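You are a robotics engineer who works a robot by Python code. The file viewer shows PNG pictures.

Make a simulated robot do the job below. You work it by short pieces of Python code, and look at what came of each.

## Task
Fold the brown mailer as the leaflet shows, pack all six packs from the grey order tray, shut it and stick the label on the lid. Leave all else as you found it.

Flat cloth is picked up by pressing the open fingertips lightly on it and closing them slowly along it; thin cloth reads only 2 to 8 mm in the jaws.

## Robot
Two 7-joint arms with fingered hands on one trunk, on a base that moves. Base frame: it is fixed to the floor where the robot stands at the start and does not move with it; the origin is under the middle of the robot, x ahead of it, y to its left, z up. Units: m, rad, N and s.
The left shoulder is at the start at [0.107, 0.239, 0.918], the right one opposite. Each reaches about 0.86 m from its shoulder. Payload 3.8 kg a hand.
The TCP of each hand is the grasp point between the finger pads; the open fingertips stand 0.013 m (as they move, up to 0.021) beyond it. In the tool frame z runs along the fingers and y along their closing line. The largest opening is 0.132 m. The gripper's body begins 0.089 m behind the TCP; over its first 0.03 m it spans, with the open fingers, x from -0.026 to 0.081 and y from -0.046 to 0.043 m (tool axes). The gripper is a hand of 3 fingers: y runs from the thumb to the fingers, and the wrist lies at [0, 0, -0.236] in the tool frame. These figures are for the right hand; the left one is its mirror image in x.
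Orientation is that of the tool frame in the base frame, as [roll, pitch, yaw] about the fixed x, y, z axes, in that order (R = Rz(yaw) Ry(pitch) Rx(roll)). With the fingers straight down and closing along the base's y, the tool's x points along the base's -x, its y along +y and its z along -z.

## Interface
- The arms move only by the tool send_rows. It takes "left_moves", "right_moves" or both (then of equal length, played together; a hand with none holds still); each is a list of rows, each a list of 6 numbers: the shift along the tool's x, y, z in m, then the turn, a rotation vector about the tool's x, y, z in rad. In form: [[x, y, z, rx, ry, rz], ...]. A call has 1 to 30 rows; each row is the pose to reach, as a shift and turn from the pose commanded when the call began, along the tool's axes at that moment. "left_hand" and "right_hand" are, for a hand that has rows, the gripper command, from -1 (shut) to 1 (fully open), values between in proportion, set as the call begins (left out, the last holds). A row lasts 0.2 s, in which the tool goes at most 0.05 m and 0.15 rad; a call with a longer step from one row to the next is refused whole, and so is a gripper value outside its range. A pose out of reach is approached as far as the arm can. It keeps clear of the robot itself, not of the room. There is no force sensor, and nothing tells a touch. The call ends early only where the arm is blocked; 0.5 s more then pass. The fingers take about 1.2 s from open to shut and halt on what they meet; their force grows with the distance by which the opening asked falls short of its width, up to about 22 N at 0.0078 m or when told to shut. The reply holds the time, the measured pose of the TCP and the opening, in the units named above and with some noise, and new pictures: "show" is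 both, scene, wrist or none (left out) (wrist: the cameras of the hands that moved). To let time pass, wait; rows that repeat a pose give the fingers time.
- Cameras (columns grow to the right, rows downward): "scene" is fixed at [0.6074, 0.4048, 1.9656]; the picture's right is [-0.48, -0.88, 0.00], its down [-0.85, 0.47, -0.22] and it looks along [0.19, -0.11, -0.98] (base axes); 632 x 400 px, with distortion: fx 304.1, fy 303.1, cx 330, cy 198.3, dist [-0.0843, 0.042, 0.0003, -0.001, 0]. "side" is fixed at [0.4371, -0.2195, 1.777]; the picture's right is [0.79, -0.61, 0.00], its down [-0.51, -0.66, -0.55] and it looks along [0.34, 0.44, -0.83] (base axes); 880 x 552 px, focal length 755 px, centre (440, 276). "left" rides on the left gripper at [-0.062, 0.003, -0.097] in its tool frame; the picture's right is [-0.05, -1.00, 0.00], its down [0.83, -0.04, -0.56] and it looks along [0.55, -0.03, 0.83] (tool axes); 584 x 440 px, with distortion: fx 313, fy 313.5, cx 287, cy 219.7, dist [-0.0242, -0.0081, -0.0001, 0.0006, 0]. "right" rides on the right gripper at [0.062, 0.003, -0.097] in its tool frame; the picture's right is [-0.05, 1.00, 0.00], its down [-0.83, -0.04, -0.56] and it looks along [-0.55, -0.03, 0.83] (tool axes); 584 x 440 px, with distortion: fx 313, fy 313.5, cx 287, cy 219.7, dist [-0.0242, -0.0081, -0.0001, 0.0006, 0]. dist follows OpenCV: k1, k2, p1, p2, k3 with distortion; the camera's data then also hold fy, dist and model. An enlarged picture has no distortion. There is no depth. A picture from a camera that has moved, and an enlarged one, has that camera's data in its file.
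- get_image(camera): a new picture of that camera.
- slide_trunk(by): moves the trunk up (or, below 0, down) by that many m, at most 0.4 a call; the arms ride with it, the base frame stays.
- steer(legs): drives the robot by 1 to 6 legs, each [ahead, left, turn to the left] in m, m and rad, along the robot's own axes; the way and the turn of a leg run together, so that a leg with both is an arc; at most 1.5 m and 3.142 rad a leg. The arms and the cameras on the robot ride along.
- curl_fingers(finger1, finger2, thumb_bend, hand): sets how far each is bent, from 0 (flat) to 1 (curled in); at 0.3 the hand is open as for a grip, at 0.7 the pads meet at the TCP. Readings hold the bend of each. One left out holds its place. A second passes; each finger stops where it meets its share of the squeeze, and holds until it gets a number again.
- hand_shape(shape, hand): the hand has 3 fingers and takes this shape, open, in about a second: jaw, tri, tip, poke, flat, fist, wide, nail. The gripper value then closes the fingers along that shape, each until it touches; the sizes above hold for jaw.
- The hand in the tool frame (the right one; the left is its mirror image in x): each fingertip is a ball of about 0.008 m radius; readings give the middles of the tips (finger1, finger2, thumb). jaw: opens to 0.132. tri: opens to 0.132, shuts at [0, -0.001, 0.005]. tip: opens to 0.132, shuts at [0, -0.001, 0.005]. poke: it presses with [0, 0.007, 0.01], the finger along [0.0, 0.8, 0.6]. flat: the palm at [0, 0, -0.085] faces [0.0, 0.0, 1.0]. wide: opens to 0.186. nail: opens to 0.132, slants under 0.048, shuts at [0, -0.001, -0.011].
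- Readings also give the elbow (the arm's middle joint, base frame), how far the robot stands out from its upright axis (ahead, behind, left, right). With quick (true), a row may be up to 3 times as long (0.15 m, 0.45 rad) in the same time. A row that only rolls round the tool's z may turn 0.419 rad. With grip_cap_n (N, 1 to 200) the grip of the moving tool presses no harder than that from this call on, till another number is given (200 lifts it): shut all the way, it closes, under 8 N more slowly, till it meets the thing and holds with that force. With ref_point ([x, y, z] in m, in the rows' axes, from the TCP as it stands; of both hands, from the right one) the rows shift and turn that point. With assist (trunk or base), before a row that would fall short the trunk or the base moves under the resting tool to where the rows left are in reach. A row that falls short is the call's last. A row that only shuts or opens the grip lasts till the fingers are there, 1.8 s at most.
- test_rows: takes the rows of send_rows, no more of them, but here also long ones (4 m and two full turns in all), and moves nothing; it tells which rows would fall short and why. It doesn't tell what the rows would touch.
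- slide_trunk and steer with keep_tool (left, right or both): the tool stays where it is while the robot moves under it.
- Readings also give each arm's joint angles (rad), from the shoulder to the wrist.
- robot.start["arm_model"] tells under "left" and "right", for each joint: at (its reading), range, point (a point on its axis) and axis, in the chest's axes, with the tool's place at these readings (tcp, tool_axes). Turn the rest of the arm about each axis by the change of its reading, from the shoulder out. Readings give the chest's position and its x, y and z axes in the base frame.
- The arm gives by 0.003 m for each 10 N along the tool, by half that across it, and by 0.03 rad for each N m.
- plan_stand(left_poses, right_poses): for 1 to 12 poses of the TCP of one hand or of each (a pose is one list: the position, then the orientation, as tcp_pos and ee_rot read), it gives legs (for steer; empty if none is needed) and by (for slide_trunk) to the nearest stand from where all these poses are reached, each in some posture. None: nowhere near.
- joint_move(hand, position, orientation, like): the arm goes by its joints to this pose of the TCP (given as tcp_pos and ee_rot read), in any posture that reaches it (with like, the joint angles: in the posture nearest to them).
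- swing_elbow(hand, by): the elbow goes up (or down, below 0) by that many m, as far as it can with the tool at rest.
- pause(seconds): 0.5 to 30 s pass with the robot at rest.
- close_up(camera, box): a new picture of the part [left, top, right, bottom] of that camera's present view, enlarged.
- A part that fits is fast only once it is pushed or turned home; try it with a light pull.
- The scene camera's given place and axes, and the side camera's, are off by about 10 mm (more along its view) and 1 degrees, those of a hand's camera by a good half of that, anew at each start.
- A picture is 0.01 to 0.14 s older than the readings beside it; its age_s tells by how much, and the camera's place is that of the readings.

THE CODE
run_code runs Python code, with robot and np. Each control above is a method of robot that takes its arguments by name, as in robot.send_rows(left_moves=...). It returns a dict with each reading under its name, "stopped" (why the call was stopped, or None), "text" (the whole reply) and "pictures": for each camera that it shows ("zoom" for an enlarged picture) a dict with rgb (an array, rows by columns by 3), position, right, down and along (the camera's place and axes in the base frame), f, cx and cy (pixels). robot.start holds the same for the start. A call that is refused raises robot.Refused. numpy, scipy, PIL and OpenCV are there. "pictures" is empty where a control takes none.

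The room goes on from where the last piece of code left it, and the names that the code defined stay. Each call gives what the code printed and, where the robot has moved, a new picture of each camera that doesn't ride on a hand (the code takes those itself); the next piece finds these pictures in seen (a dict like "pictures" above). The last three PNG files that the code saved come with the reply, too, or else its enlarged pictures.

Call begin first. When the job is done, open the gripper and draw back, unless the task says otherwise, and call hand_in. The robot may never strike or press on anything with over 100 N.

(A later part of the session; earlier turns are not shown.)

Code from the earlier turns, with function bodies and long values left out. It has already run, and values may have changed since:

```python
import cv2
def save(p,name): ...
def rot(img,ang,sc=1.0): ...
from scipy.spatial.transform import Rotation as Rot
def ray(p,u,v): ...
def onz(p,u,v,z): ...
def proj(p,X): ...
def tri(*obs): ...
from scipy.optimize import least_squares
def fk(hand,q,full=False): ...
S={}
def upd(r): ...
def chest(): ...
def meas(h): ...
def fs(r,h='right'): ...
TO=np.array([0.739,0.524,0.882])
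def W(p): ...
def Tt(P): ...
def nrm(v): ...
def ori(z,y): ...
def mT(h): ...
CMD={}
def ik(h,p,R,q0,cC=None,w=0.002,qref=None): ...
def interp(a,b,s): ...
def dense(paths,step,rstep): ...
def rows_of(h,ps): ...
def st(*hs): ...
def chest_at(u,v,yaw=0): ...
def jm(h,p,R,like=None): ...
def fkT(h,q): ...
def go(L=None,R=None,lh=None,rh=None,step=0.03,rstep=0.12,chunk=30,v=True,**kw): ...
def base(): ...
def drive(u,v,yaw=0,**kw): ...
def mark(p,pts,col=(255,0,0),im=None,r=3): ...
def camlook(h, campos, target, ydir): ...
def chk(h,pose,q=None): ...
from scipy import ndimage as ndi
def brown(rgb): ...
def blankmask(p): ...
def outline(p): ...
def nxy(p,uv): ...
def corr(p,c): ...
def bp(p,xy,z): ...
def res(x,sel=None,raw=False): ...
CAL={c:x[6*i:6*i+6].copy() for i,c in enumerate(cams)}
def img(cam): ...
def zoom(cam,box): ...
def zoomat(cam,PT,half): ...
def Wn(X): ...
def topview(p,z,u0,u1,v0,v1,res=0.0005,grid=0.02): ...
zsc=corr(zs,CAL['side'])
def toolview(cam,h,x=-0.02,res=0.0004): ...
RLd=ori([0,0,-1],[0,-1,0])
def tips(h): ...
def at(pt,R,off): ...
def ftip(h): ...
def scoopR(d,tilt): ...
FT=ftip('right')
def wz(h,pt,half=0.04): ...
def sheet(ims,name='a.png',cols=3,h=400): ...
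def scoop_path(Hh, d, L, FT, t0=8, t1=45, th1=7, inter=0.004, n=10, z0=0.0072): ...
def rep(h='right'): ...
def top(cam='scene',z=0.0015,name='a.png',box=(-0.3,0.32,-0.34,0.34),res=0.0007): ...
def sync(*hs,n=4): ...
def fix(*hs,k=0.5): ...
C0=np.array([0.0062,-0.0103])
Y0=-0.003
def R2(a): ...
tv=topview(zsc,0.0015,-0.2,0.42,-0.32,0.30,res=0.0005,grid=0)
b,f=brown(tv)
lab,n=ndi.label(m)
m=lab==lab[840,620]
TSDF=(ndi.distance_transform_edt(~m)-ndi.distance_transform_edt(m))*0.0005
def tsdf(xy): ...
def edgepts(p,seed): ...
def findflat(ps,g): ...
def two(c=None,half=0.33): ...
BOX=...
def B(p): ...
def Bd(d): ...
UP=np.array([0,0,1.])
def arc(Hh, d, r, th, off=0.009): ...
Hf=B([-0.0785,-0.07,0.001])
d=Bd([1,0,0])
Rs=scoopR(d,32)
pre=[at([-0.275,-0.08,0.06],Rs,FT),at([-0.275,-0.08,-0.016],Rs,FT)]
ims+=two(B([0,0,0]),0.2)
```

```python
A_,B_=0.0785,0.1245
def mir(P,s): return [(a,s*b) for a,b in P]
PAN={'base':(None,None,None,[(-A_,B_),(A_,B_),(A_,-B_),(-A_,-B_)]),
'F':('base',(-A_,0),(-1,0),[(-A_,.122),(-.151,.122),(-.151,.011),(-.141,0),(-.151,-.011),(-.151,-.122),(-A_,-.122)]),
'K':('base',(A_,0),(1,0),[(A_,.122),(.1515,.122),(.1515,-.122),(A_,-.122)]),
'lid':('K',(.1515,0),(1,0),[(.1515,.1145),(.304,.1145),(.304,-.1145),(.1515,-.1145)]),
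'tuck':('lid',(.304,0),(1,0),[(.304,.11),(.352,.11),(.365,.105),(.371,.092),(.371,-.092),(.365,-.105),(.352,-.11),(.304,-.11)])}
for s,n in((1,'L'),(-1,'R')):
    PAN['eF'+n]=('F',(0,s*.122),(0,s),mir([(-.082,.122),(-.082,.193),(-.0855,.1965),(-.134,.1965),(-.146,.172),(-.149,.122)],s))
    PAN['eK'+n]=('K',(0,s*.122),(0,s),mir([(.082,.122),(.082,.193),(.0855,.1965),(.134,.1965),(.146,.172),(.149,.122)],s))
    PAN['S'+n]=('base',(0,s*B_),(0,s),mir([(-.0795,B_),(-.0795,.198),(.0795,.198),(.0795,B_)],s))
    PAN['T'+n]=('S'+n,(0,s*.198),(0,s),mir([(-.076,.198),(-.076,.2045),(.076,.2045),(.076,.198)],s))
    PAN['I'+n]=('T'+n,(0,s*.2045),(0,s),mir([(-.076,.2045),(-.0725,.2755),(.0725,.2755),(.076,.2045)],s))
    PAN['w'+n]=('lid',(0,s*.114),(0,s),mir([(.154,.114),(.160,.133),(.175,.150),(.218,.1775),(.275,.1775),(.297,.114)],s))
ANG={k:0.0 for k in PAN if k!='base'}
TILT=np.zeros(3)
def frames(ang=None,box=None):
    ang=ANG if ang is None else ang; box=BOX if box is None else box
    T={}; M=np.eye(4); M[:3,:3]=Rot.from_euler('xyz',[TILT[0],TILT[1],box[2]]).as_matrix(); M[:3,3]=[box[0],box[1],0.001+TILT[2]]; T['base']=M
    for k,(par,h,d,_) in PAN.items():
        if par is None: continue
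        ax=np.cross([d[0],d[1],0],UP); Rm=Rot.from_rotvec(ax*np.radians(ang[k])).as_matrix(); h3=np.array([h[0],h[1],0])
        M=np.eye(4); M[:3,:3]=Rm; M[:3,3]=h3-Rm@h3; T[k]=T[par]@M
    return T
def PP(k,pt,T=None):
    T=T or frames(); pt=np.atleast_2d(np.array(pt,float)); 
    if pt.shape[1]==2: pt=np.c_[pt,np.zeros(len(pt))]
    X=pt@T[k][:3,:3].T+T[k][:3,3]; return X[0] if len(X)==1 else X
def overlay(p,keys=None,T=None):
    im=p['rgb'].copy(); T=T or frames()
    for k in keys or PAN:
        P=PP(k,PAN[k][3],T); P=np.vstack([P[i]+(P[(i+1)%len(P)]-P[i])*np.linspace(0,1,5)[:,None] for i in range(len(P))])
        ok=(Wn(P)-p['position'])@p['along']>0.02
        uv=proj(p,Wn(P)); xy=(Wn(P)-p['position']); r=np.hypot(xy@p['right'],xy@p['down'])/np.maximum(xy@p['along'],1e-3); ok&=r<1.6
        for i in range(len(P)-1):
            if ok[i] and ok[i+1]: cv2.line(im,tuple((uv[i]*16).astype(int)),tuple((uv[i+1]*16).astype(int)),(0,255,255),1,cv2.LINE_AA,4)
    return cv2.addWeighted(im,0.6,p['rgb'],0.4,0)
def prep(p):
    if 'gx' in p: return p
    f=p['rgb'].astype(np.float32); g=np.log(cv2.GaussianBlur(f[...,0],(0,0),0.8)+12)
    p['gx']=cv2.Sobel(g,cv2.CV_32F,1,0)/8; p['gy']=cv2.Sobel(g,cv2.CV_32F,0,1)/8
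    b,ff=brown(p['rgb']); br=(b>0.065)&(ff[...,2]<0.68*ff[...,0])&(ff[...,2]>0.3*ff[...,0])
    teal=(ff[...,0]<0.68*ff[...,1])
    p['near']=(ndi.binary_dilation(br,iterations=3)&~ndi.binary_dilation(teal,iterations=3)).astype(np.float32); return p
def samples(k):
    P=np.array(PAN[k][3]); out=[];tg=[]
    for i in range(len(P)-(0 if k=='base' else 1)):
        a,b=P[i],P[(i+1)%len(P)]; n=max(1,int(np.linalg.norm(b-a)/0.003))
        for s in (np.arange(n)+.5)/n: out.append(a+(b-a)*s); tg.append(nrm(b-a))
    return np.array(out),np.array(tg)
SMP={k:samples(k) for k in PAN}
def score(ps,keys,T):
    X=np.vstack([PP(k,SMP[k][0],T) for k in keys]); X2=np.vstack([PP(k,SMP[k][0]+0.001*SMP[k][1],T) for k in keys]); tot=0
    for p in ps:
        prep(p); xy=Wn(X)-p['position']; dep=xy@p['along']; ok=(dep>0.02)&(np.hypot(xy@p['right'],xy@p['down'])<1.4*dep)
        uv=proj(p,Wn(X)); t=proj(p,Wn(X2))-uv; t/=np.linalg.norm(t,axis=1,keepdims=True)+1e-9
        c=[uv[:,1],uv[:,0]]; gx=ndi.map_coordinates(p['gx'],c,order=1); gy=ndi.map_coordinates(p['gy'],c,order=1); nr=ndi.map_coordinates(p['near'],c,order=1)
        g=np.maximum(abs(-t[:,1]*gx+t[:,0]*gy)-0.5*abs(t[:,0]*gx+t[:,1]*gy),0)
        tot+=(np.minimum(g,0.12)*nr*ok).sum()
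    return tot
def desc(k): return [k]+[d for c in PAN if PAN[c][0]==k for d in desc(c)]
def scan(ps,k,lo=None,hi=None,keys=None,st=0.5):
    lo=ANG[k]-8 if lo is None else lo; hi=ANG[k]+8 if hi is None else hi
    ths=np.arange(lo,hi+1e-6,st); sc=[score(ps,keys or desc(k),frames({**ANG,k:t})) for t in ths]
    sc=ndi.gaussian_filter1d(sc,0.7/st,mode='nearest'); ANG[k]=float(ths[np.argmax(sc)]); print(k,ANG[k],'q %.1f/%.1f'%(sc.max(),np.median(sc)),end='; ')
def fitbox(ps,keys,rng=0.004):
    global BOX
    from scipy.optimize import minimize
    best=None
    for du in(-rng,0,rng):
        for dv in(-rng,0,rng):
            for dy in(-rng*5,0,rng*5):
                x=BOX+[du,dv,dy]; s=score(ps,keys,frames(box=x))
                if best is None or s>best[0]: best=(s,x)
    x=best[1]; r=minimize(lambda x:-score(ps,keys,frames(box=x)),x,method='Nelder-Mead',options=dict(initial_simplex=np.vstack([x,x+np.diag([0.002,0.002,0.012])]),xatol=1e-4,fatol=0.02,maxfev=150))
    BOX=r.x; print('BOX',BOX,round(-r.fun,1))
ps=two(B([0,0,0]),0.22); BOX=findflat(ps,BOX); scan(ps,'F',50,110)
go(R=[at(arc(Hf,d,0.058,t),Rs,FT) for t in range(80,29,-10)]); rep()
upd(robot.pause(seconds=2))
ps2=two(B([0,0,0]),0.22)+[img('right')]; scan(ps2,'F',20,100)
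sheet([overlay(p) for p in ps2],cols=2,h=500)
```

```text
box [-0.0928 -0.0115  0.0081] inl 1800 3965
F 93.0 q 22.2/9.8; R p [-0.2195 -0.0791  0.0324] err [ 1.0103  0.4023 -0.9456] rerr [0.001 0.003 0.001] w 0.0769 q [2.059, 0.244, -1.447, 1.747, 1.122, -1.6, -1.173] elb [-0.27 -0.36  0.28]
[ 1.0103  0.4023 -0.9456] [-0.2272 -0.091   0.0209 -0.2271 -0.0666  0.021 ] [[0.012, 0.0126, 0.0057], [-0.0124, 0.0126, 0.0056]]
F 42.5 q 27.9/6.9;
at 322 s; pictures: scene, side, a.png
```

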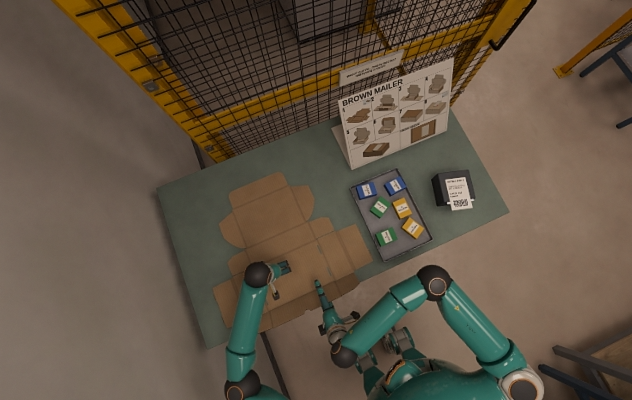

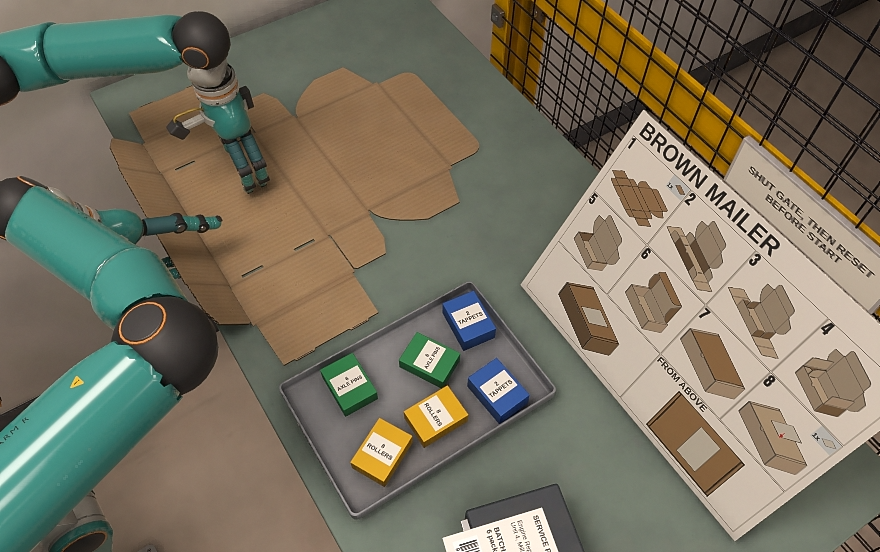

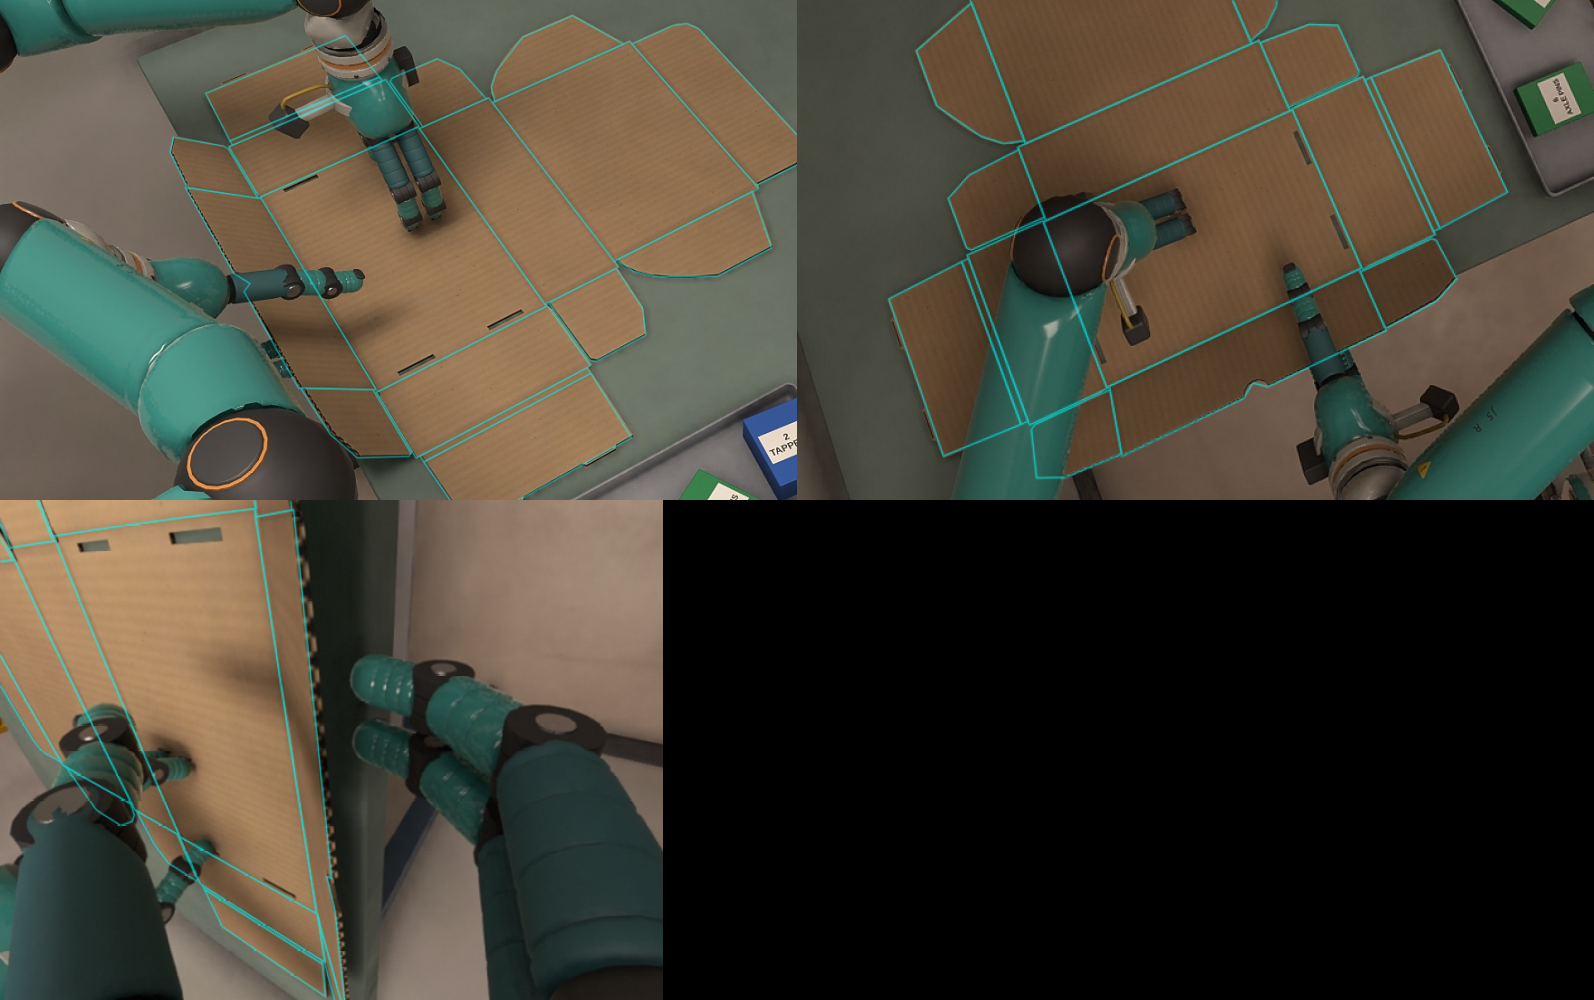

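```python
go(L=(np.array([-0.065,0.05,0.0095]),RLd),v=False)
Hf=B([-0.0785,-0.06,0.001]); d=Bd([1,0,0]); Rs=scoopR(d,28)
go(R=[at(arc(Hf,d,0.06,t),Rs,FT) for t in range(35,137,5)]); rep()
ps=two(B([0,0,0]),0.22); BOX=findflat(ps,BOX); scan(ps,'F',100,150)
ims=[overlay(p) for p in ps]
go(R=[at(arc(Hf,d,0.06,t),Rs,FT) for t in range(130,64,-10)]); rep()
upd(robot.pause(seconds=2))
ps2=two(B([0,0,0]),0.22); scan(ps2,'F',60,120)
sheet(ims+[overlay(p) for p in ps2],cols=2,h=500)
```

```text
R p [-0.1269 -0.0714  0.0618] err [-0.8649  0.2891  1.456 ] rerr [0.002 0.004 0.004] w 0.0789 q [2.063, 0.264, -1.379, 1.398, 1.206, -1.492, -1.553] elb [-0.27 -0.37  0.29]
[-0.8649  0.2891  1.456 ] [-0.1368 -0.0835  0.0498 -0.1391 -0.0594  0.0494] [[0.012, 0.0145, 0.0059], [-0.0121, 0.0165, 0.0054]]
box [-0.0868 -0.0128  0.0533] inl 2314 4098
F 126.5 q 20.2/5.1; R p [-0.1891 -0.0723  0.0647] err [ 1.9178 -0.0963 -0.157 ] rerr [ 0.    -0.001 -0.001] w 0.0771 q [2.082, 0.267, -1.377, 1.609, 1.216, -1.573, -1.353] elb [-0.27 -0.37  0.3 ]
[ 1.9178 -0.0963 -0.157 ] [-0.1975 -0.0849  0.0529 -0.1986 -0.0608  0.0543] [[0.0125, 0.013, 0.0065], [-0.0116, 0.0132, 0.0048]]
F 86.0 q 21.2/6.8;
at 331 s; pictures: scene, side, a.png
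```

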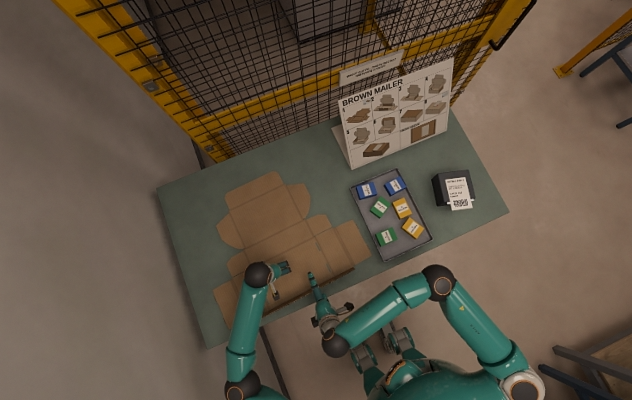

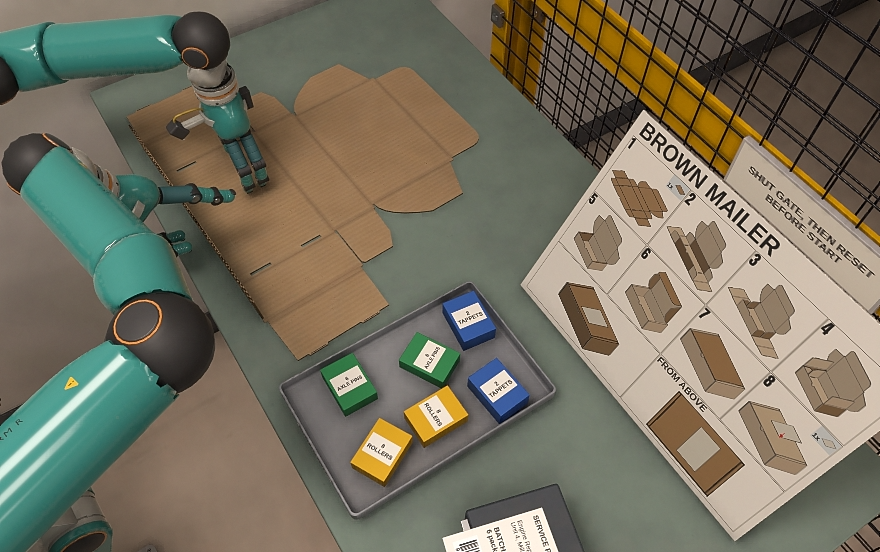

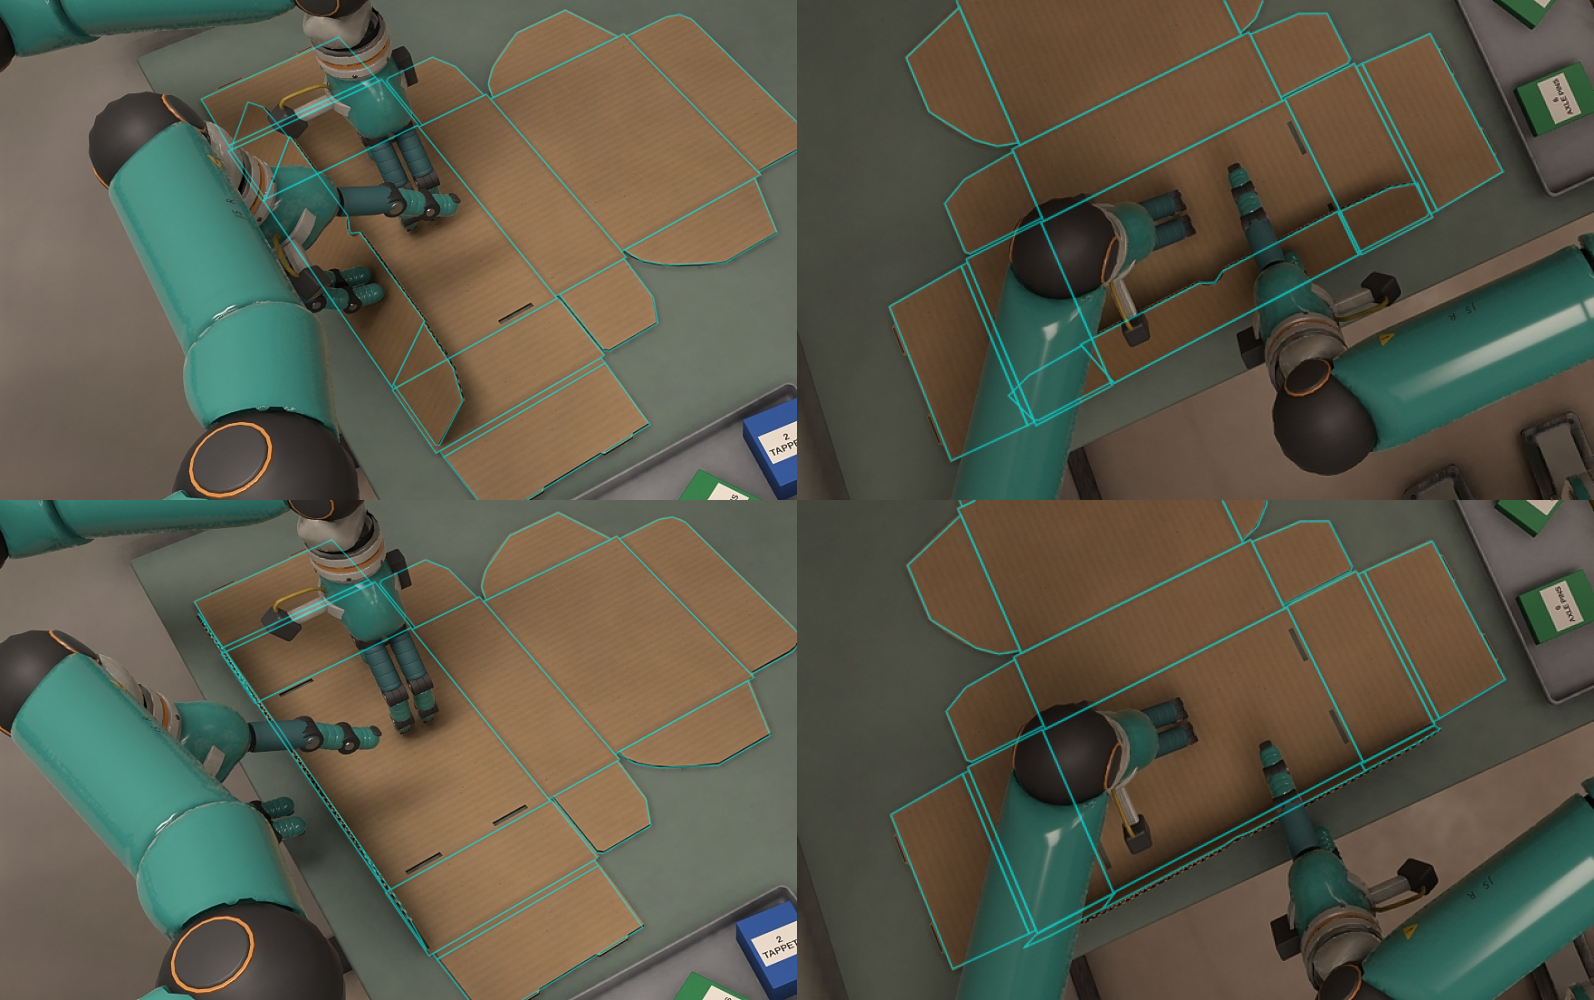

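```python
FING=np.array([[.066,-.056,.088,-.030,.102,-.012],[.057,-.0476,.069,-.016,.074,.005],[.056,-.0464,.052,-.013,.041,.005],[.040,-.040,.027,-.009,.011,.006],[.035,-.039,.013,-.014,-.008,-.008],[.032,-.039,.003,-.022,-.019,-.026]])
THMB=np.array([[-.0636,-.052,-.086,-.027,-.098,-.011],[-.056,-.046,-.070,-.016,-.075,.004],[-.058,-.0476,-.046,-.016,-.0426,.0045],[-.043,-.041,-.023,-.014,-.0127,.0043],[-.040,-.040,-.019,-.014,-.008,.004],[-.031,-.038,0,-.024,.02,-.02]])
def handsph(h,yf,yt):
    sx=1 if h=='right' else -1; out=[]
    f=np.array([np.interp(-yf,-FING[:,4],FING[:,i]) for i in range(6)]).reshape(3,2); t=np.array([np.interp(yt,THMB[:,4],THMB[:,i]) for i in range(6)]).reshape(3,2)
    for nm,xs,ch in(('f',(-.012,.012),np.vstack([[.029,-.087],f])),('t',(0,),np.vstack([[-.03,-.086],t]))):
        for x in xs:
            for j,(rad,n) in enumerate(((.0098,5),(.009,4),(.0083,2))):
                for s in np.arange(n)/n: y,z=ch[j]+(ch[j+1]-ch[j])*s; out.append((nm+'PMD'[j],x,y,z,rad))
            out.append((nm+'tip',x,*ch[3],.008))
    for y in(-.018,0,.018): out.append(('palm',0,y,-.112,.029))
    for z in(-.14,-.16,-.18,-.2): out.append(('wrist',0,0,z,.032))
    out.append(('wrist',0,0,-.236,.042))
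    out+=[('cam',sx*.068,.003,-.108,.017),('cam',sx*.045,.003,-.12,.01),('dummy',-sx*.042,0,-.115,.017)]
    return np.array([o[0] for o in out]),np.array([o[1:4] for o in out]),np.array([o[4] for o in out])
def jawy(g): w=0.066*(g+1); return w/2+0.008,-(w/2+0.009)
def cury(h): t=np.array(S[h+'_fingertips']); return (t[0,1]+t[1,1])/2,t[2,1]
def polyd(Q,P):
    P=np.array(P); a=P; b=np.roll(P,-1,0); ab=b-a; aq=Q[:,None,:2]-a[None]
    s=np.clip((aq*ab).sum(2)/(ab*ab).sum(1),0,1); de=np.linalg.norm(aq-s[...,None]*ab,axis=2).min(1)
    cond=((a[None,:,1]>Q[:,None,1])!=(b[None,:,1]>Q[:,None,1]))&(Q[:,None,0]<ab[:,0]*(Q[:,None,1]-a[:,1])/(ab[:,1]+1e-12)+a[:,0])
    de[cond.sum(1)%2==1]=0; return np.hypot(de,Q[:,2])
def boxd(X,lo,hi): return np.linalg.norm(np.maximum(np.maximum(np.array(lo)-X,X-np.array(hi)),0),axis=1)
def sph(h,pose,ys,el=None):
    nm,C,r=handsph(h,*ys); X=pose[0]+C@pose[1].T
    if el is not None:
        w=pose[0]-pose[1][:,2]*.236; X=np.vstack([X,w+(el-w)*np.linspace(.1,1,10)[:,None]]); r=np.r_[r,np.linspace(.038,.05,10)]; nm=np.r_[nm,['arm']*10]
    return nm,X,r
PACKH=0.036
def clear(h,pose,ys=None,T=None,el=None,other=None,th=0.008,skip=()):
    nm,X,r=sph(h,pose,ys or cury(h),el); T=T or frames(); D={}
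    for k in PAN:
        Q=(X-T[k][:3,3])@T[k][:3,:3]; D[k]=polyd(Q,PAN[k][3])-r-0.001
    D['table']=boxd(X,[-.21,-.83,-.04],[.4,.345,0])-r; D['tray']=boxd(X,[-.185,-.51,0],[.118,-.312,PACKH])-r
    D['wall']=0.365-0.04*X[:,0]-X[:,1]-r-0.02
    n=nrm([-0.265,0,0.148]); e=nrm([0.148,0,0.265]); Y=X-[0.172,0,0]
    D['leaflet']=boxd(np.c_[Y@e,Y[:,1],Y@n],[0,-.77,-0.1],[.305,-.355,0])-r-0.01
    D['disp']=boxd(X,[-.16,-.75,0],[-.0,-.6,.09])-r
    if other is not None:
        n2,X2,r2=other; D['other']=(np.linalg.norm(X[:,None]-X2[None],axis=2)-r2[None]).min(1)-r-0.01
    out={}
    for k,d in D.items():
        if k in skip: continue
        for part in set(nm[d<th]): out[str(part)+'>'+k]=int(round(d[nm==part].min()*1000))
    return out
def cursph(h): return sph(h,CMD[h],cury(h),Tt(S[h+'_elbow']))
def plan(h,poses,ys=None,Ts=None,cC=None,other=True,q=None,**kw):
    q=np.array(S[h+'_joint angles']) if q is None else q; o=cursph('left' if h=='right' else 'right') if other is True else (other or None)
    for i,p in enumerate(poses):
        q,e,el=ik(h,p[0],p[1],q,cC); c=clear(h,p,ys[i] if isinstance(ys,list) else ys,Ts[i] if Ts else None,el,o,**kw)
        print(i,np.round(p[0],3),'q',np.round(q,1),'E%.3f'%e if e>0.001 else '','el',np.round(el,2),c)
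    return q
go(R=[at([-0.24,-0.075,0.07],Rs,FT),at([-0.24,-0.09,0.14],Rs,FT)],v=False)
go(L=(CMD['left'][0]+[0,0,0.13],RLd),v=False)
cC=chest_at(-0.55,-0.26)
RLp=ori(Bd([0.15,-0.1,-1]),Bd([1,0,0]))
g=B([-0.082,0.03,0.058])
plan('left',[(g+[0,0,0.08],RLp),(g,RLp),(g+[0.02,0,0.15],RLp)],jawy(-0.3),cC=cC,other=False)
d=Bd([0.55,0.83,0]); Rw=ori(d*np.sin(np.radians(48))-UP*np.cos(np.radians(48)),d)
TT=np.array([0,-0.0127,0.0043])
plan('right',[at(B([0.2,-0.2,0.012]),Rw,TT),at(B([0.245,-0.14,0.012]),Rw,TT)],(0.074,-0.0127),cC=cC,other=False,q=np.array([1.5,0.5,-0.6,1.2,1.2,-1.5,0]))
```

```text
0 [-0.17   0.013  0.138] q [ 1.7  1.8 -1.   2.3  1.9 -1.5  1.1]  el [-0.39  0.27  0.34] {}
1 [-0.17   0.013  0.058] q [ 1.6  1.7 -1.1  2.4  1.7 -1.3  1.1]  el [-0.38  0.28  0.33] {}
2 [-0.15   0.013  0.208] q [ 1.9  1.7 -1.   2.1  2.  -1.7  1.1]  el [-0.36  0.26  0.35] {}
0 [ 0.126 -0.197  0.024] q [ 1.4  0.4 -0.6  1.2  1.1 -1.1 -0.3]  el [-0.19 -0.53  0.11] {'ttip>table': 4, 'tD>table': 6}
1 [ 0.168 -0.135  0.024] q [ 1.6  0.2 -0.6  0.7  1.2 -1.  -0.5]  el [-0.18 -0.44  0.16] {'ttip>wR': 2, 'tM>wR': 6, 'tD>wR': 4, 'ttip>table': 4, 'tD>table': 6}
at 334 s; pictures: scene, side
```

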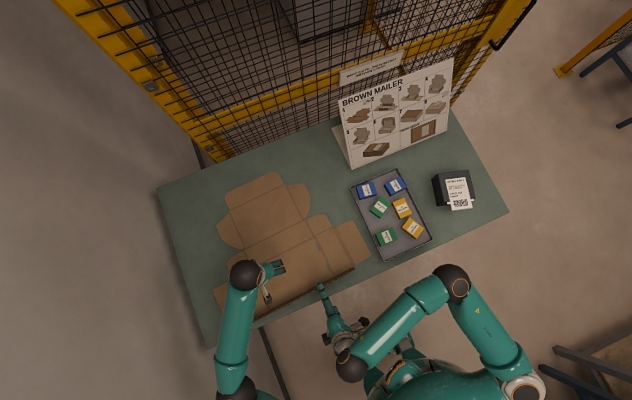

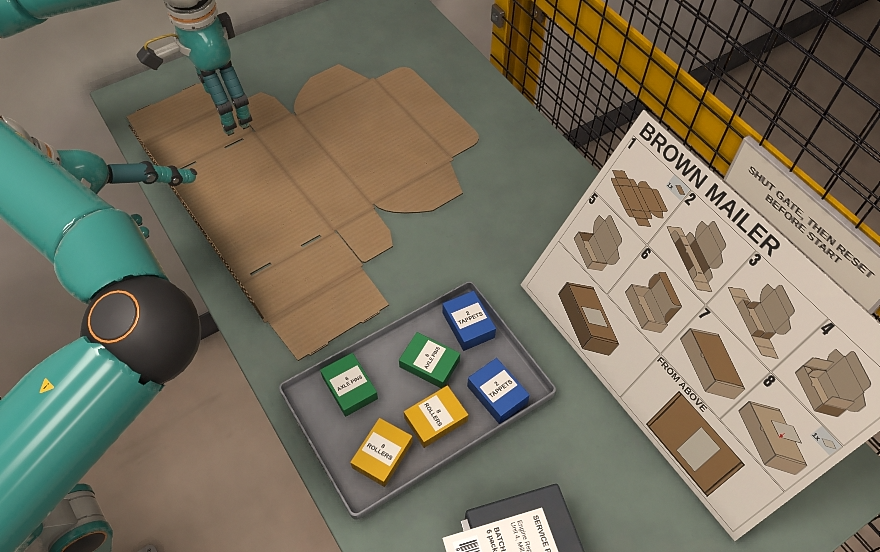

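```python
def rotv(axis,deg): return Rot.from_rotvec(nrm(axis)*np.radians(deg)).as_matrix()
def backpath(phis):
    Hb=B([A_,0,0.001]); out=[];Ts=[]
    for ph in phis:
        c=arc(B([A_,-0.138,0.001]),Bd([-1,0,0]),0.168,ph)
        s=np.clip(ph/115,0,1)
        z=nrm(np.interp(s,[0,.5,1],[0.41,0.62,0.55])*Bd([1,0,0])+np.interp(s,[0,.5,1],[0.62,0.72,0.82])*Bd([0,1,0])+np.interp(s,[0,.5,1],[-0.67,-0.3,-0.15])*UP)
        lag=min(25,ph*1.0); th=ph+0.59*lag; a=np.radians(th-lag); n=Bd([-np.sin(a),0,np.cos(a)])
        out.append(at(c,ori(z,n),TT)); Ts.append(frames({**ANG,'K':th,'lid':-lag}))
    return out,Ts
for stn in [(-0.58,-0.31,0.25),(-0.56,-0.33,0.35)]:
    cC=chest_at(*stn); print(stn)
    plan('left',[(g+[0,0,0.08],RLp),(g,RLp),(g+[0.02,0,0.15],RLp),(B([-0.02,0.03,0.012]),RLd)],jawy(-0.3),cC=cC,other=False)
    ps_,Ts=backpath([8,20,40,60,80,100,118])
    plan('right',[at(B([0.245,-0.14,0.012]),Rw,TT)]+ps_,(0.074,-0.0127),Ts=[frames()]+Ts,cC=cC,other=sph('left',(B([-0.02,0.03,0.012]),RLd),jawy(1)),q=np.array([1.5,0.5,-0.6,1.2,1.2,-1.5,0]),th=0.015)
```

```text
(-0.58, -0.31, 0.25)
0 [-0.17   0.013  0.138] q [ 1.7  1.4 -1.   2.   1.8 -1.6  0.9]  el [-0.43  0.22  0.31] {}
1 [-0.17   0.013  0.058] q [ 1.6  1.3 -1.   2.   1.6 -1.4  0.9]  el [-0.43  0.23  0.27] {}
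2 [-0.15   0.013  0.208] q [ 1.9  1.3 -0.9  1.8  1.8 -1.7  0.8]  el [-0.41  0.2   0.33] {}
3 [-0.108  0.016  0.012] q [ 1.6  1.1 -1.2  1.6  1.6 -1.6 -0.9]  el [-0.36  0.18  0.25] {'ftip>base': -3, 'ttip>base': -2, 'fD>base': 5, 'tD>base': 7, 'ftip>table': -1, 'fD>table': 7, 'ttip>table': 0}
0 [ 0.168 -0.135  0.024] q [ 1.5  0.4 -0.6  0.9  1.1 -1.  -0.3]  el [-0.15 -0.47  0.15] {'ttip>wR': 2, 'tM>wR': 6, 'tD>wR': 4, 'ttip>table': 4, 'tM>table': 8, 'tD>table': 6}
1 [ 0.168 -0.133  0.028] q [ 1.5  0.4 -0.6  0.9  1.1 -0.9 -0.4]  el [-0.15 -0.48  0.14] {'ttip>wR': 1, 'tM>wR': -7, 'tP>wR': 2, 'tD>wR': -4, 'ttip>table': 7, 'tM>table': 10, 'tD>table': 9}
2 [ 0.159 -0.134  0.063] q [ 1.4  0.5 -0.6  1.1  1.  -0.9 -0.4]  el [-0.16 -0.5   0.13] {'ttip>wR': 1, 'tM>wR': -5, 'tP>wR': 2, 'tD>wR': -3}
3 [ 0.128 -0.135  0.114] q [ 1.3  0.6 -0.6  1.4  0.9 -0.8 -0.4]  el [-0.16 -0.54  0.12] {'ttip>wR': 1, 'tM>wR': -5, 'tP>wR': 5, 'tD>wR': -4}
4 [ 0.082 -0.137  0.151] q [ 1.3  0.7 -0.6  1.7  0.7 -0.8 -0.5]  el [-0.17 -0.57  0.11] {'ttip>wR': 1, 'tM>wR': -6, 'tP>wR': 8, 'tD>wR': -4, 'arm>disp': -14}
5 [ 0.025 -0.14   0.169] q [ 1.3  0.8 -0.7  1.9  0.6 -0.8 -0.6]  el [-0.17 -0.6   0.12] {'ttip>wR': 1, 'tM>wR': -5, 'tP>wR': 9, 'tD>wR': -3, 'arm>disp': -14}
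6 [-0.034 -0.145  0.167] q [ 1.3  0.9 -0.8  2.1  0.4 -0.8 -0.8]  el [-0.17 -0.63  0.13] {'ttip>wR': 1, 'tM>wR': -2, 'tP>wR': 9, 'tD>wR': -2, 'arm>disp': -9}
7 [-0.084 -0.149  0.149] q [ 1.2  0.9 -0.9  2.3  0.2 -0.8 -1. ]  el [-0.18 -0.64  0.12] {'ttip>wR': 1, 'tM>wR': 1, 'tP>wR': 8, 'tD>wR': 1, 'arm>disp': -13}
(-0.56, -0.33, 0.35)
0 [-0.17   0.013  0.138] q [ 1.7  1.3 -1.   1.9  1.8 -1.6  0.8]  el [-0.44  0.21  0.3 ] {}
1 [-0.17   0.013  0.058] q [ 1.6  1.3 -1.   2.   1.6 -1.5  0.8]  el [-0.45  0.21  0.27] {}
2 [-0.15   0.013  0.208] q [ 1.9  1.2 -0.9  1.7  1.8 -1.8  0.7]  el [-0.42  0.19  0.33] {}
3 [-0.108  0.016  0.012] q [ 1.7  1.  -1.2  1.6  1.6 -1.6 -0.9]  el [-0.37  0.17  0.25] {'ftip>base': -3, 'ttip>base': -2, 'fD>base': 5, 'tD>base': 7, 'ftip>table': -1, 'fD>table': 7, 'ttip>table': 0}
0 [ 0.168 -0.135  0.024] q [ 1.4  0.6 -0.5  1.1  1.  -1.  -0.1]  el [-0.12 -0.5   0.12] {'ttip>wR': 2, 'tM>wR': 6, 'tD>wR': 4, 'ttip>table': 4, 'tM>table': 8, 'tD>table': 6}
1 [ 0.168 -0.133  0.028] q [ 1.3  0.6 -0.5  1.2  1.  -0.9 -0.2]  el [-0.12 -0.51  0.11] {'ttip>wR': 1, 'tM>wR': -7, 'tP>wR': 2, 'tD>wR': -4, 'ttip>table': 7, 'tM>table': 10, 'tD>table': 9}
2 [ 0.159 -0.134  0.063] q [ 1.3  0.6 -0.5  1.3  0.9 -0.9 -0.2]  el [-0.12 -0.53  0.11] {'ttip>wR': 1, 'tM>wR': -5, 'tP>wR': 2, 'tD>wR': -3}
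3 [ 0.128 -0.135  0.114] q [ 1.3  0.7 -0.6  1.6  0.8 -0.9 -0.2]  el [-0.12 -0.56  0.11] {'ttip>wR': 1, 'tM>wR': -5, 'tP>wR': 5, 'tD>wR': -4, 'arm>disp': -5}
4 [ 0.082 -0.137  0.151] q [ 1.2  0.8 -0.6  1.8  0.6 -0.9 -0.3]  el [-0.13 -0.58  0.11] {'ttip>wR': 1, 'tM>wR': -6, 'tP>wR': 8, 'tD>wR': -4, 'arm>disp': -26}
5 [ 0.025 -0.14   0.169] q [ 1.2  0.9 -0.7  2.1  0.5 -0.9 -0.5]  el [-0.12 -0.61  0.13] {'ttip>wR': 1, 'tM>wR': -5, 'tP>wR': 9, 'tD>wR': -3, 'arm>disp': -12}
6 [-0.034 -0.145  0.167] q [ 1.2  0.9 -0.8  2.2  0.3 -0.9 -0.7]  el [-0.13 -0.63  0.14] {'ttip>wR': 1, 'tM>wR': -2, 'tP>wR': 9, 'tD>wR': -2, 'arm>disp': -5}
7 [-0.084 -0.149  0.149] q [ 1.2  0.9 -0.9  2.4  0.1 -0.9 -0.8]  el [-0.13 -0.63  0.13] {'ttip>wR': 1, 'tM>wR': 1, 'tP>wR': 8, 'tD>wR': 1, 'arm>disp': -12}
at 334 s; pictures: none, as the robot has not moved
```

```python
za=corr(robot.close_up(camera='scene',box=[415,150,500,225])['pictures']['zoom'],CAL['scene'])
zb=corr(robot.close_up(camera='side',box=[400,440,640,552])['pictures']['zoom'],CAL['side'])
for k,a,b in [('dispBL',(207,124),(577,301)),('dispFL',(240,275),(242,399)),('labBL',(246,156),(521,390)),('labFL',(283,319),(156,499))]:
    X,e=tri((za,*a),(zb,*b)); print(k,Tt(X),e)
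zz=Tt(X)[2]
for uv in [(246,156),(354,144),(393,305),(283,319),(372,105),(409,257)]: print(Tt(onz(za,*uv,zz+TO[2])))
zc1=corr(robot.start['pictures']['side'],CAL['side']); zc2=corr(robot.start['pictures']['scene'],CAL['scene'])
t1=zoomat('side',[-0.04,-0.41,0.02],0.17); t2=zoomat('scene',[-0.04,-0.41,0.02],0.17)
sheet([t1,t2,za,zb],cols=2,h=552)
```

```text
dispBL [ 0.0222 -0.621   0.0717] [0.0, 0.0]
dispFL [-0.08   -0.5903  0.0727] [0.0003, 0.0003]
labBL [-0.0089 -0.6335  0.0738] [0.0, 0.0]
labFL [-0.1177 -0.6011  0.0752] [0.0005, 0.0005]
[-0.0091 -0.6328  0.0752]
[-0.0312 -0.7047  0.0752]
[-0.1395 -0.673   0.0752]
[-0.1183 -0.601   0.0752]
[-0.0118 -0.73    0.0752]
[-0.1152 -0.6993  0.0752]
at 334 s; pictures: a.png
```

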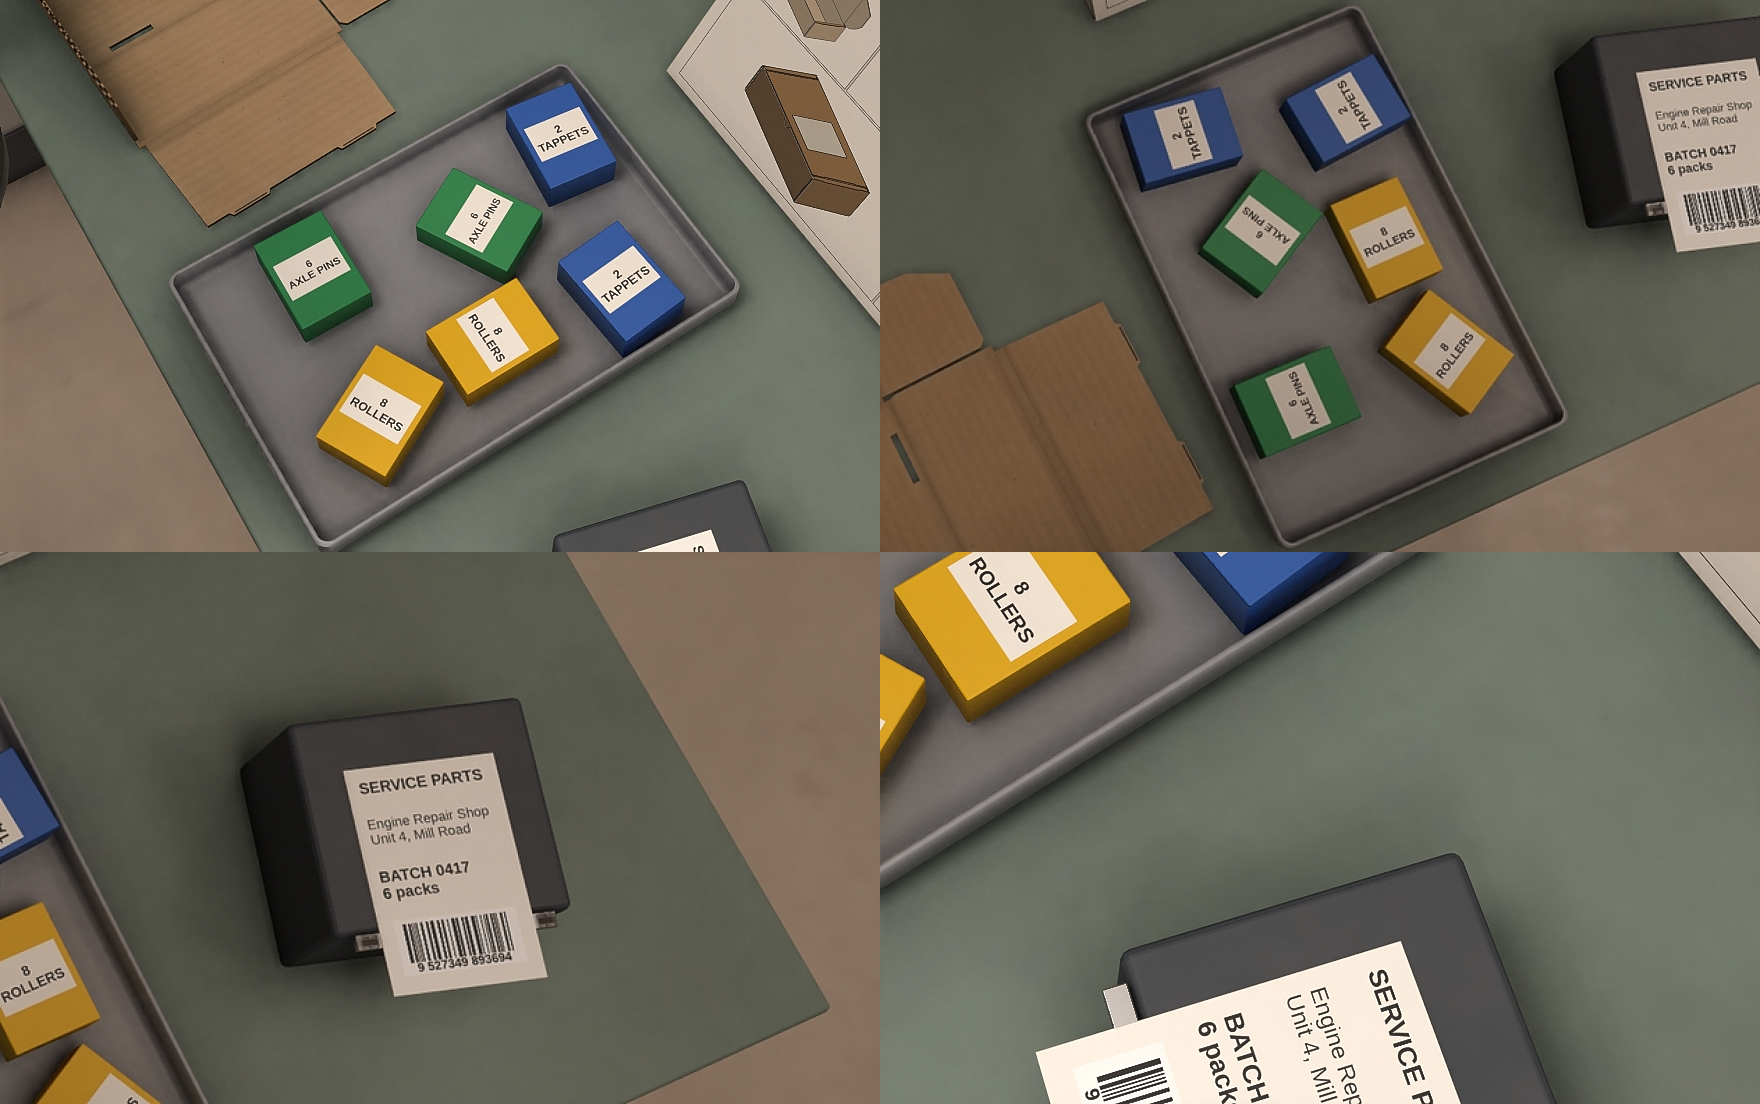

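```python
def envd(X,r):
    D={}
    D['table']=boxd(X,[-.21,-.83,-.04],[.4,.345,0])-r; D['tray']=boxd(X,[-.185,-.51,0],[.118,-.312,PACKH])-r
    D['wall']=0.362-0.04*X[:,0]-X[:,1]-r
    n=nrm([-0.265,0,0.148]); e=nrm([0.148,0,0.265]); Y=X-[0.172,0,0]
    D['leaflet']=boxd(np.c_[Y@e,Y[:,1],Y@n],[0,-.77,-0.1],[.305,-.355,0])-r-0.01
    D['disp']=boxd(X,[-.14,-.735,0],[.025,-.585,.076])-r
    return D
def clear(h,pose,ys=None,T=None,el=None,other=None,th=0.008,skip=()):
    nm,X,r=sph(h,pose,ys or cury(h),el); T=T or frames(); D=envd(X,r)
    for k in PAN:
        Q=(X-T[k][:3,3])@T[k][:3,:3]; D[k]=polyd(Q,PAN[k][3])-r-0.001
    if other is not None:
        n2,X2,r2=other; D['other']=(np.linalg.norm(X[:,None]-X2[None],axis=2)-r2[None]).min(1)-r-0.01
    out={}
    for k,d in D.items():
        if k in skip: continue
        for part in set(nm[d<th]): out[str(part)+'>'+k]=int(round(d[nm==part].min()*1000))
    return out
def guard(h):
    nm,X,r=sph(h,mT(h),cury(h),Tt(S[h+'_elbow'])); m=(nm=='arm')|(nm=='wrist'); D=envd(X[m],r[m]); k=min(D,key=lambda k:D[k].min()); return k,D[k].min()
def go(L=None,R=None,lh=None,rh=None,step=0.03,rstep=0.12,chunk=8,v=True,gmin=0.022,**kw):
    paths={}
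    if L is not None: paths['left']=L if isinstance(L,list) else [L]
    if R is not None: paths['right']=R if isinstance(R,list) else [R]
    D=dense(paths,step,rstep); n=len(next(iter(D.values())))
    for i in range(0,n,chunk):
        a=dict(kw)
        for h in D: a[h+'_moves']=rows_of(h,D[h][i:i+chunk])
        if i==0:
            if lh is not None: a['left_hand']=lh
            if rh is not None: a['right_hand']=rh
        r=upd(robot.send_rows(**a))
        for h in D: CMD[h]=D[h][i:i+chunk][-1]
        extra=[l for l in r['text'].split('\n') if l and not l.startswith(('t:','left_','right_','trunk travel','robot x','stands out','chest ')) and 'joints allow a turn' not in l]
        if r['stopped'] or extra:
            print('NOTE',r['stopped'],extra)
            if r['stopped']:
                st(); raise RuntimeError('stopped')
        for h in D:
            k,dd=guard(h)
            if dd<gmin: st(); raise RuntimeError('guard %s %s %.3f at row %d/%d'%(h,k,dd,i+chunk,n))
    if v: st(*D)
    return r
def drive(u,v,yaw=None,turnfirst=False,**kw):
    b=base(); yaw=b[2] if yaw is None else yaw; d=np.array([u,v])-b[:2]; turn=yaw-b[2]; legs=[]
    hd=yaw if turnfirst else b[2]; c,s=np.cos(hd),np.sin(hd)
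    if np.linalg.norm(d)>0.004: legs.append([float(c*d[0]+s*d[1]),float(-s*d[0]+c*d[1]),0])
    if abs(turn)>0.01: legs.insert(0 if turnfirst else len(legs),[0,0,float(turn)])
    r=upd(robot.steer(legs=legs,**kw)); print('stopped',r['stopped'],'base',base(),S['stands out'])
    sync(n=1); st(); return r
r=upd(robot.slide_trunk(by=0.04)); sync(n=1); print(S['chest position'],S['chest axes'])
go(R=([-0.08,-0.27,0.2],ori([0.4,0.5,-0.75],[0,1,0.5])))
drive(-0.58,-0.31,0.25)
```

```text
[0.072, 0.362, 1.1689] [[0.9749, -0.0879, -0.2045], [0.0898, 0.996, -0.0001], [0.2037, -0.0183, 0.9789]]
R p [-0.0801 -0.2708  0.2017] err [-0.0745 -0.7818  1.7   ] rerr [ 0.001 -0.002 -0.001] w 0.0774 q [1.408, 0.878, -0.709, 1.74, 1.361, -1.299, -0.412] elb [-0.33 -0.62  0.26]
stopped None base [-0.5793 -0.3122  0.237 ] [0.634, 0.28, 0.458, 0.474]
L p [-0.0764  0.0919  0.1781] err [0. 0. 0.] rerr [ 0. -0. -0.] w 0.0733 q [1.539, 0.857, -0.679, 1.124, 1.29, -2.007, -1.058] elb [-0.35  0.14  0.3 ]
R p [-0.0154 -0.224   0.2018] err [0. 0. 0.] rerr [-0.  0. -0.] w 0.0774 q [1.408, 0.878, -0.707, 1.742, 1.361, -1.299, -0.414] elb [-0.17 -0.62  0.26]
at 344 s; pictures: scene, side
```

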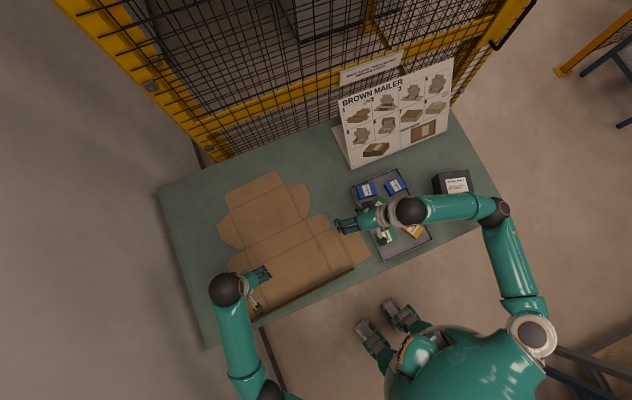

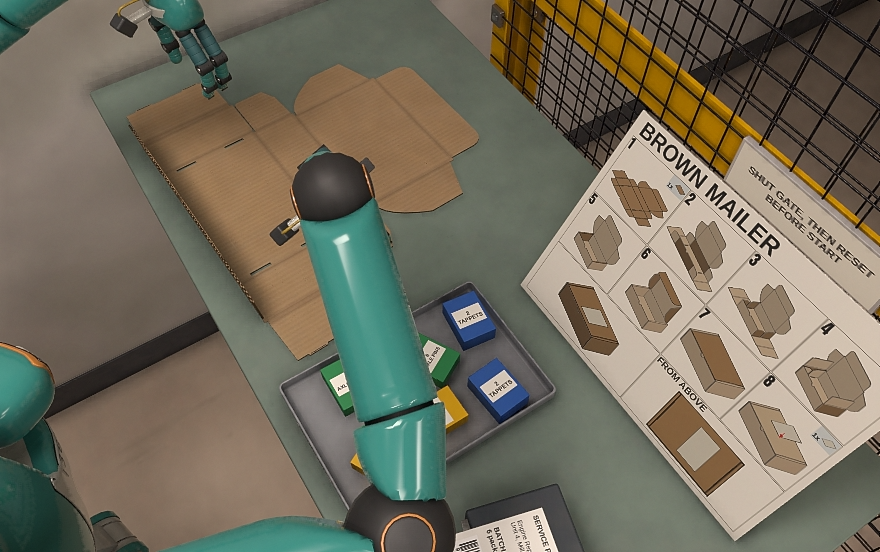

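```python
ps=two(B([0,0,0]),0.25); BOX=findflat(ps,BOX); scan(ps,'F')
upd(robot.hand_shape(shape='jaw',hand='right')); upd(robot.pause(seconds=1))
go(R=([-0.02,-0.33,0.2],ori([0.4,0.5,-0.75],[0,1,0.5])),rh=-0.85); upd(robot.pause(seconds=1))
r=upd(robot.curl_fingers(finger1=0.3,finger2=0.3,hand='right')); r=upd(robot.pause(seconds=2)); fs(r)
RLp=ori(Bd([0.1,-0.1,-1]),Bd([1,0,0])); g=PP('F',[-0.0785-0.056,0.035])
go(L=(g+[0,0,0.08],RLp),lh=-0.3); fix('left')
go(L=(g,RLp),step=0.015)
go(L=[(g,RLp)]*2,lh=-1,grip_cap_n=12); r=upd(robot.pause(seconds=1)); fs(r,'left')
go(L=[(g+[0.004,0,0.05],RLp),(g+[0.018,0,0.12],RLp@rotv([1,0,0],0))],step=0.012)
sheet([zoomat('side',B([0.1,-0.05,0.05]),0.2),zoomat('scene',B([0.1,-0.05,0.05]),0.25),img('right')],cols=2,h=500)
```

```text
box [-0.0863 -0.013   0.0586] inl 1624 2955
F 86.0 q 27.1/15.9; R p [-0.0215 -0.3308  0.2034] err [-1.5362 -0.8225  3.4   ] rerr [ 0.004  0.004 -0.003] w 0.0738 q [1.244, 1.148, -0.588, 1.988, 1.347, -1.309, -0.192] elb [-0.21 -0.71  0.27]
None fingers [0.3, 0.3, 0.65] [[0.0126, 0.0745, 0.0051], [-0.0118, 0.0742, 0.0052], [-0.0006, -0.0128, 0.0019]] 0.0729
L p [-0.1707  0.016   0.1362] err [-0.1275 -1.0771 -0.6636] rerr [-0.    -0.001 -0.   ] w 0.0466 q [1.415, 1.197, -0.876, 1.843, 1.644, -1.644, 0.791] elb [-0.43  0.21  0.3 ]
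L p [-0.171   0.0191  0.0582] err [-0.3969  2.0112  1.3364] rerr [-0.002 -0.001 -0.003] w 0.0466 q [1.271, 1.171, -0.927, 1.866, 1.515, -1.513, 0.771] elb [-0.44  0.21  0.27]
L p [-0.171   0.019   0.0583] err [-0.3882  1.9116  1.4364] rerr [-0.002 -0.001 -0.003] w 0.002 q [1.271, 1.171, -0.927, 1.866, 1.515, -1.513, 0.773] elb [-0.44  0.21  0.27]
None jaw [0.71, 0.71, 0.68] [[-0.0123, 0.0046, 0.0043], [0.0115, 0.0057, 0.0039], [-0.0003, -0.0104, 0.0032]] 0.0021
L p [-0.1524  0.019   0.1768] err [ 0.1808  1.9251 -0.0636] rerr [-0.001  0.001 -0.002] w 0.0021 q [1.51, 1.161, -0.866, 1.73, 1.681, -1.726, 0.749] elb [-0.42  0.2   0.32]
at 363 s; pictures: scene, side, a.png
```

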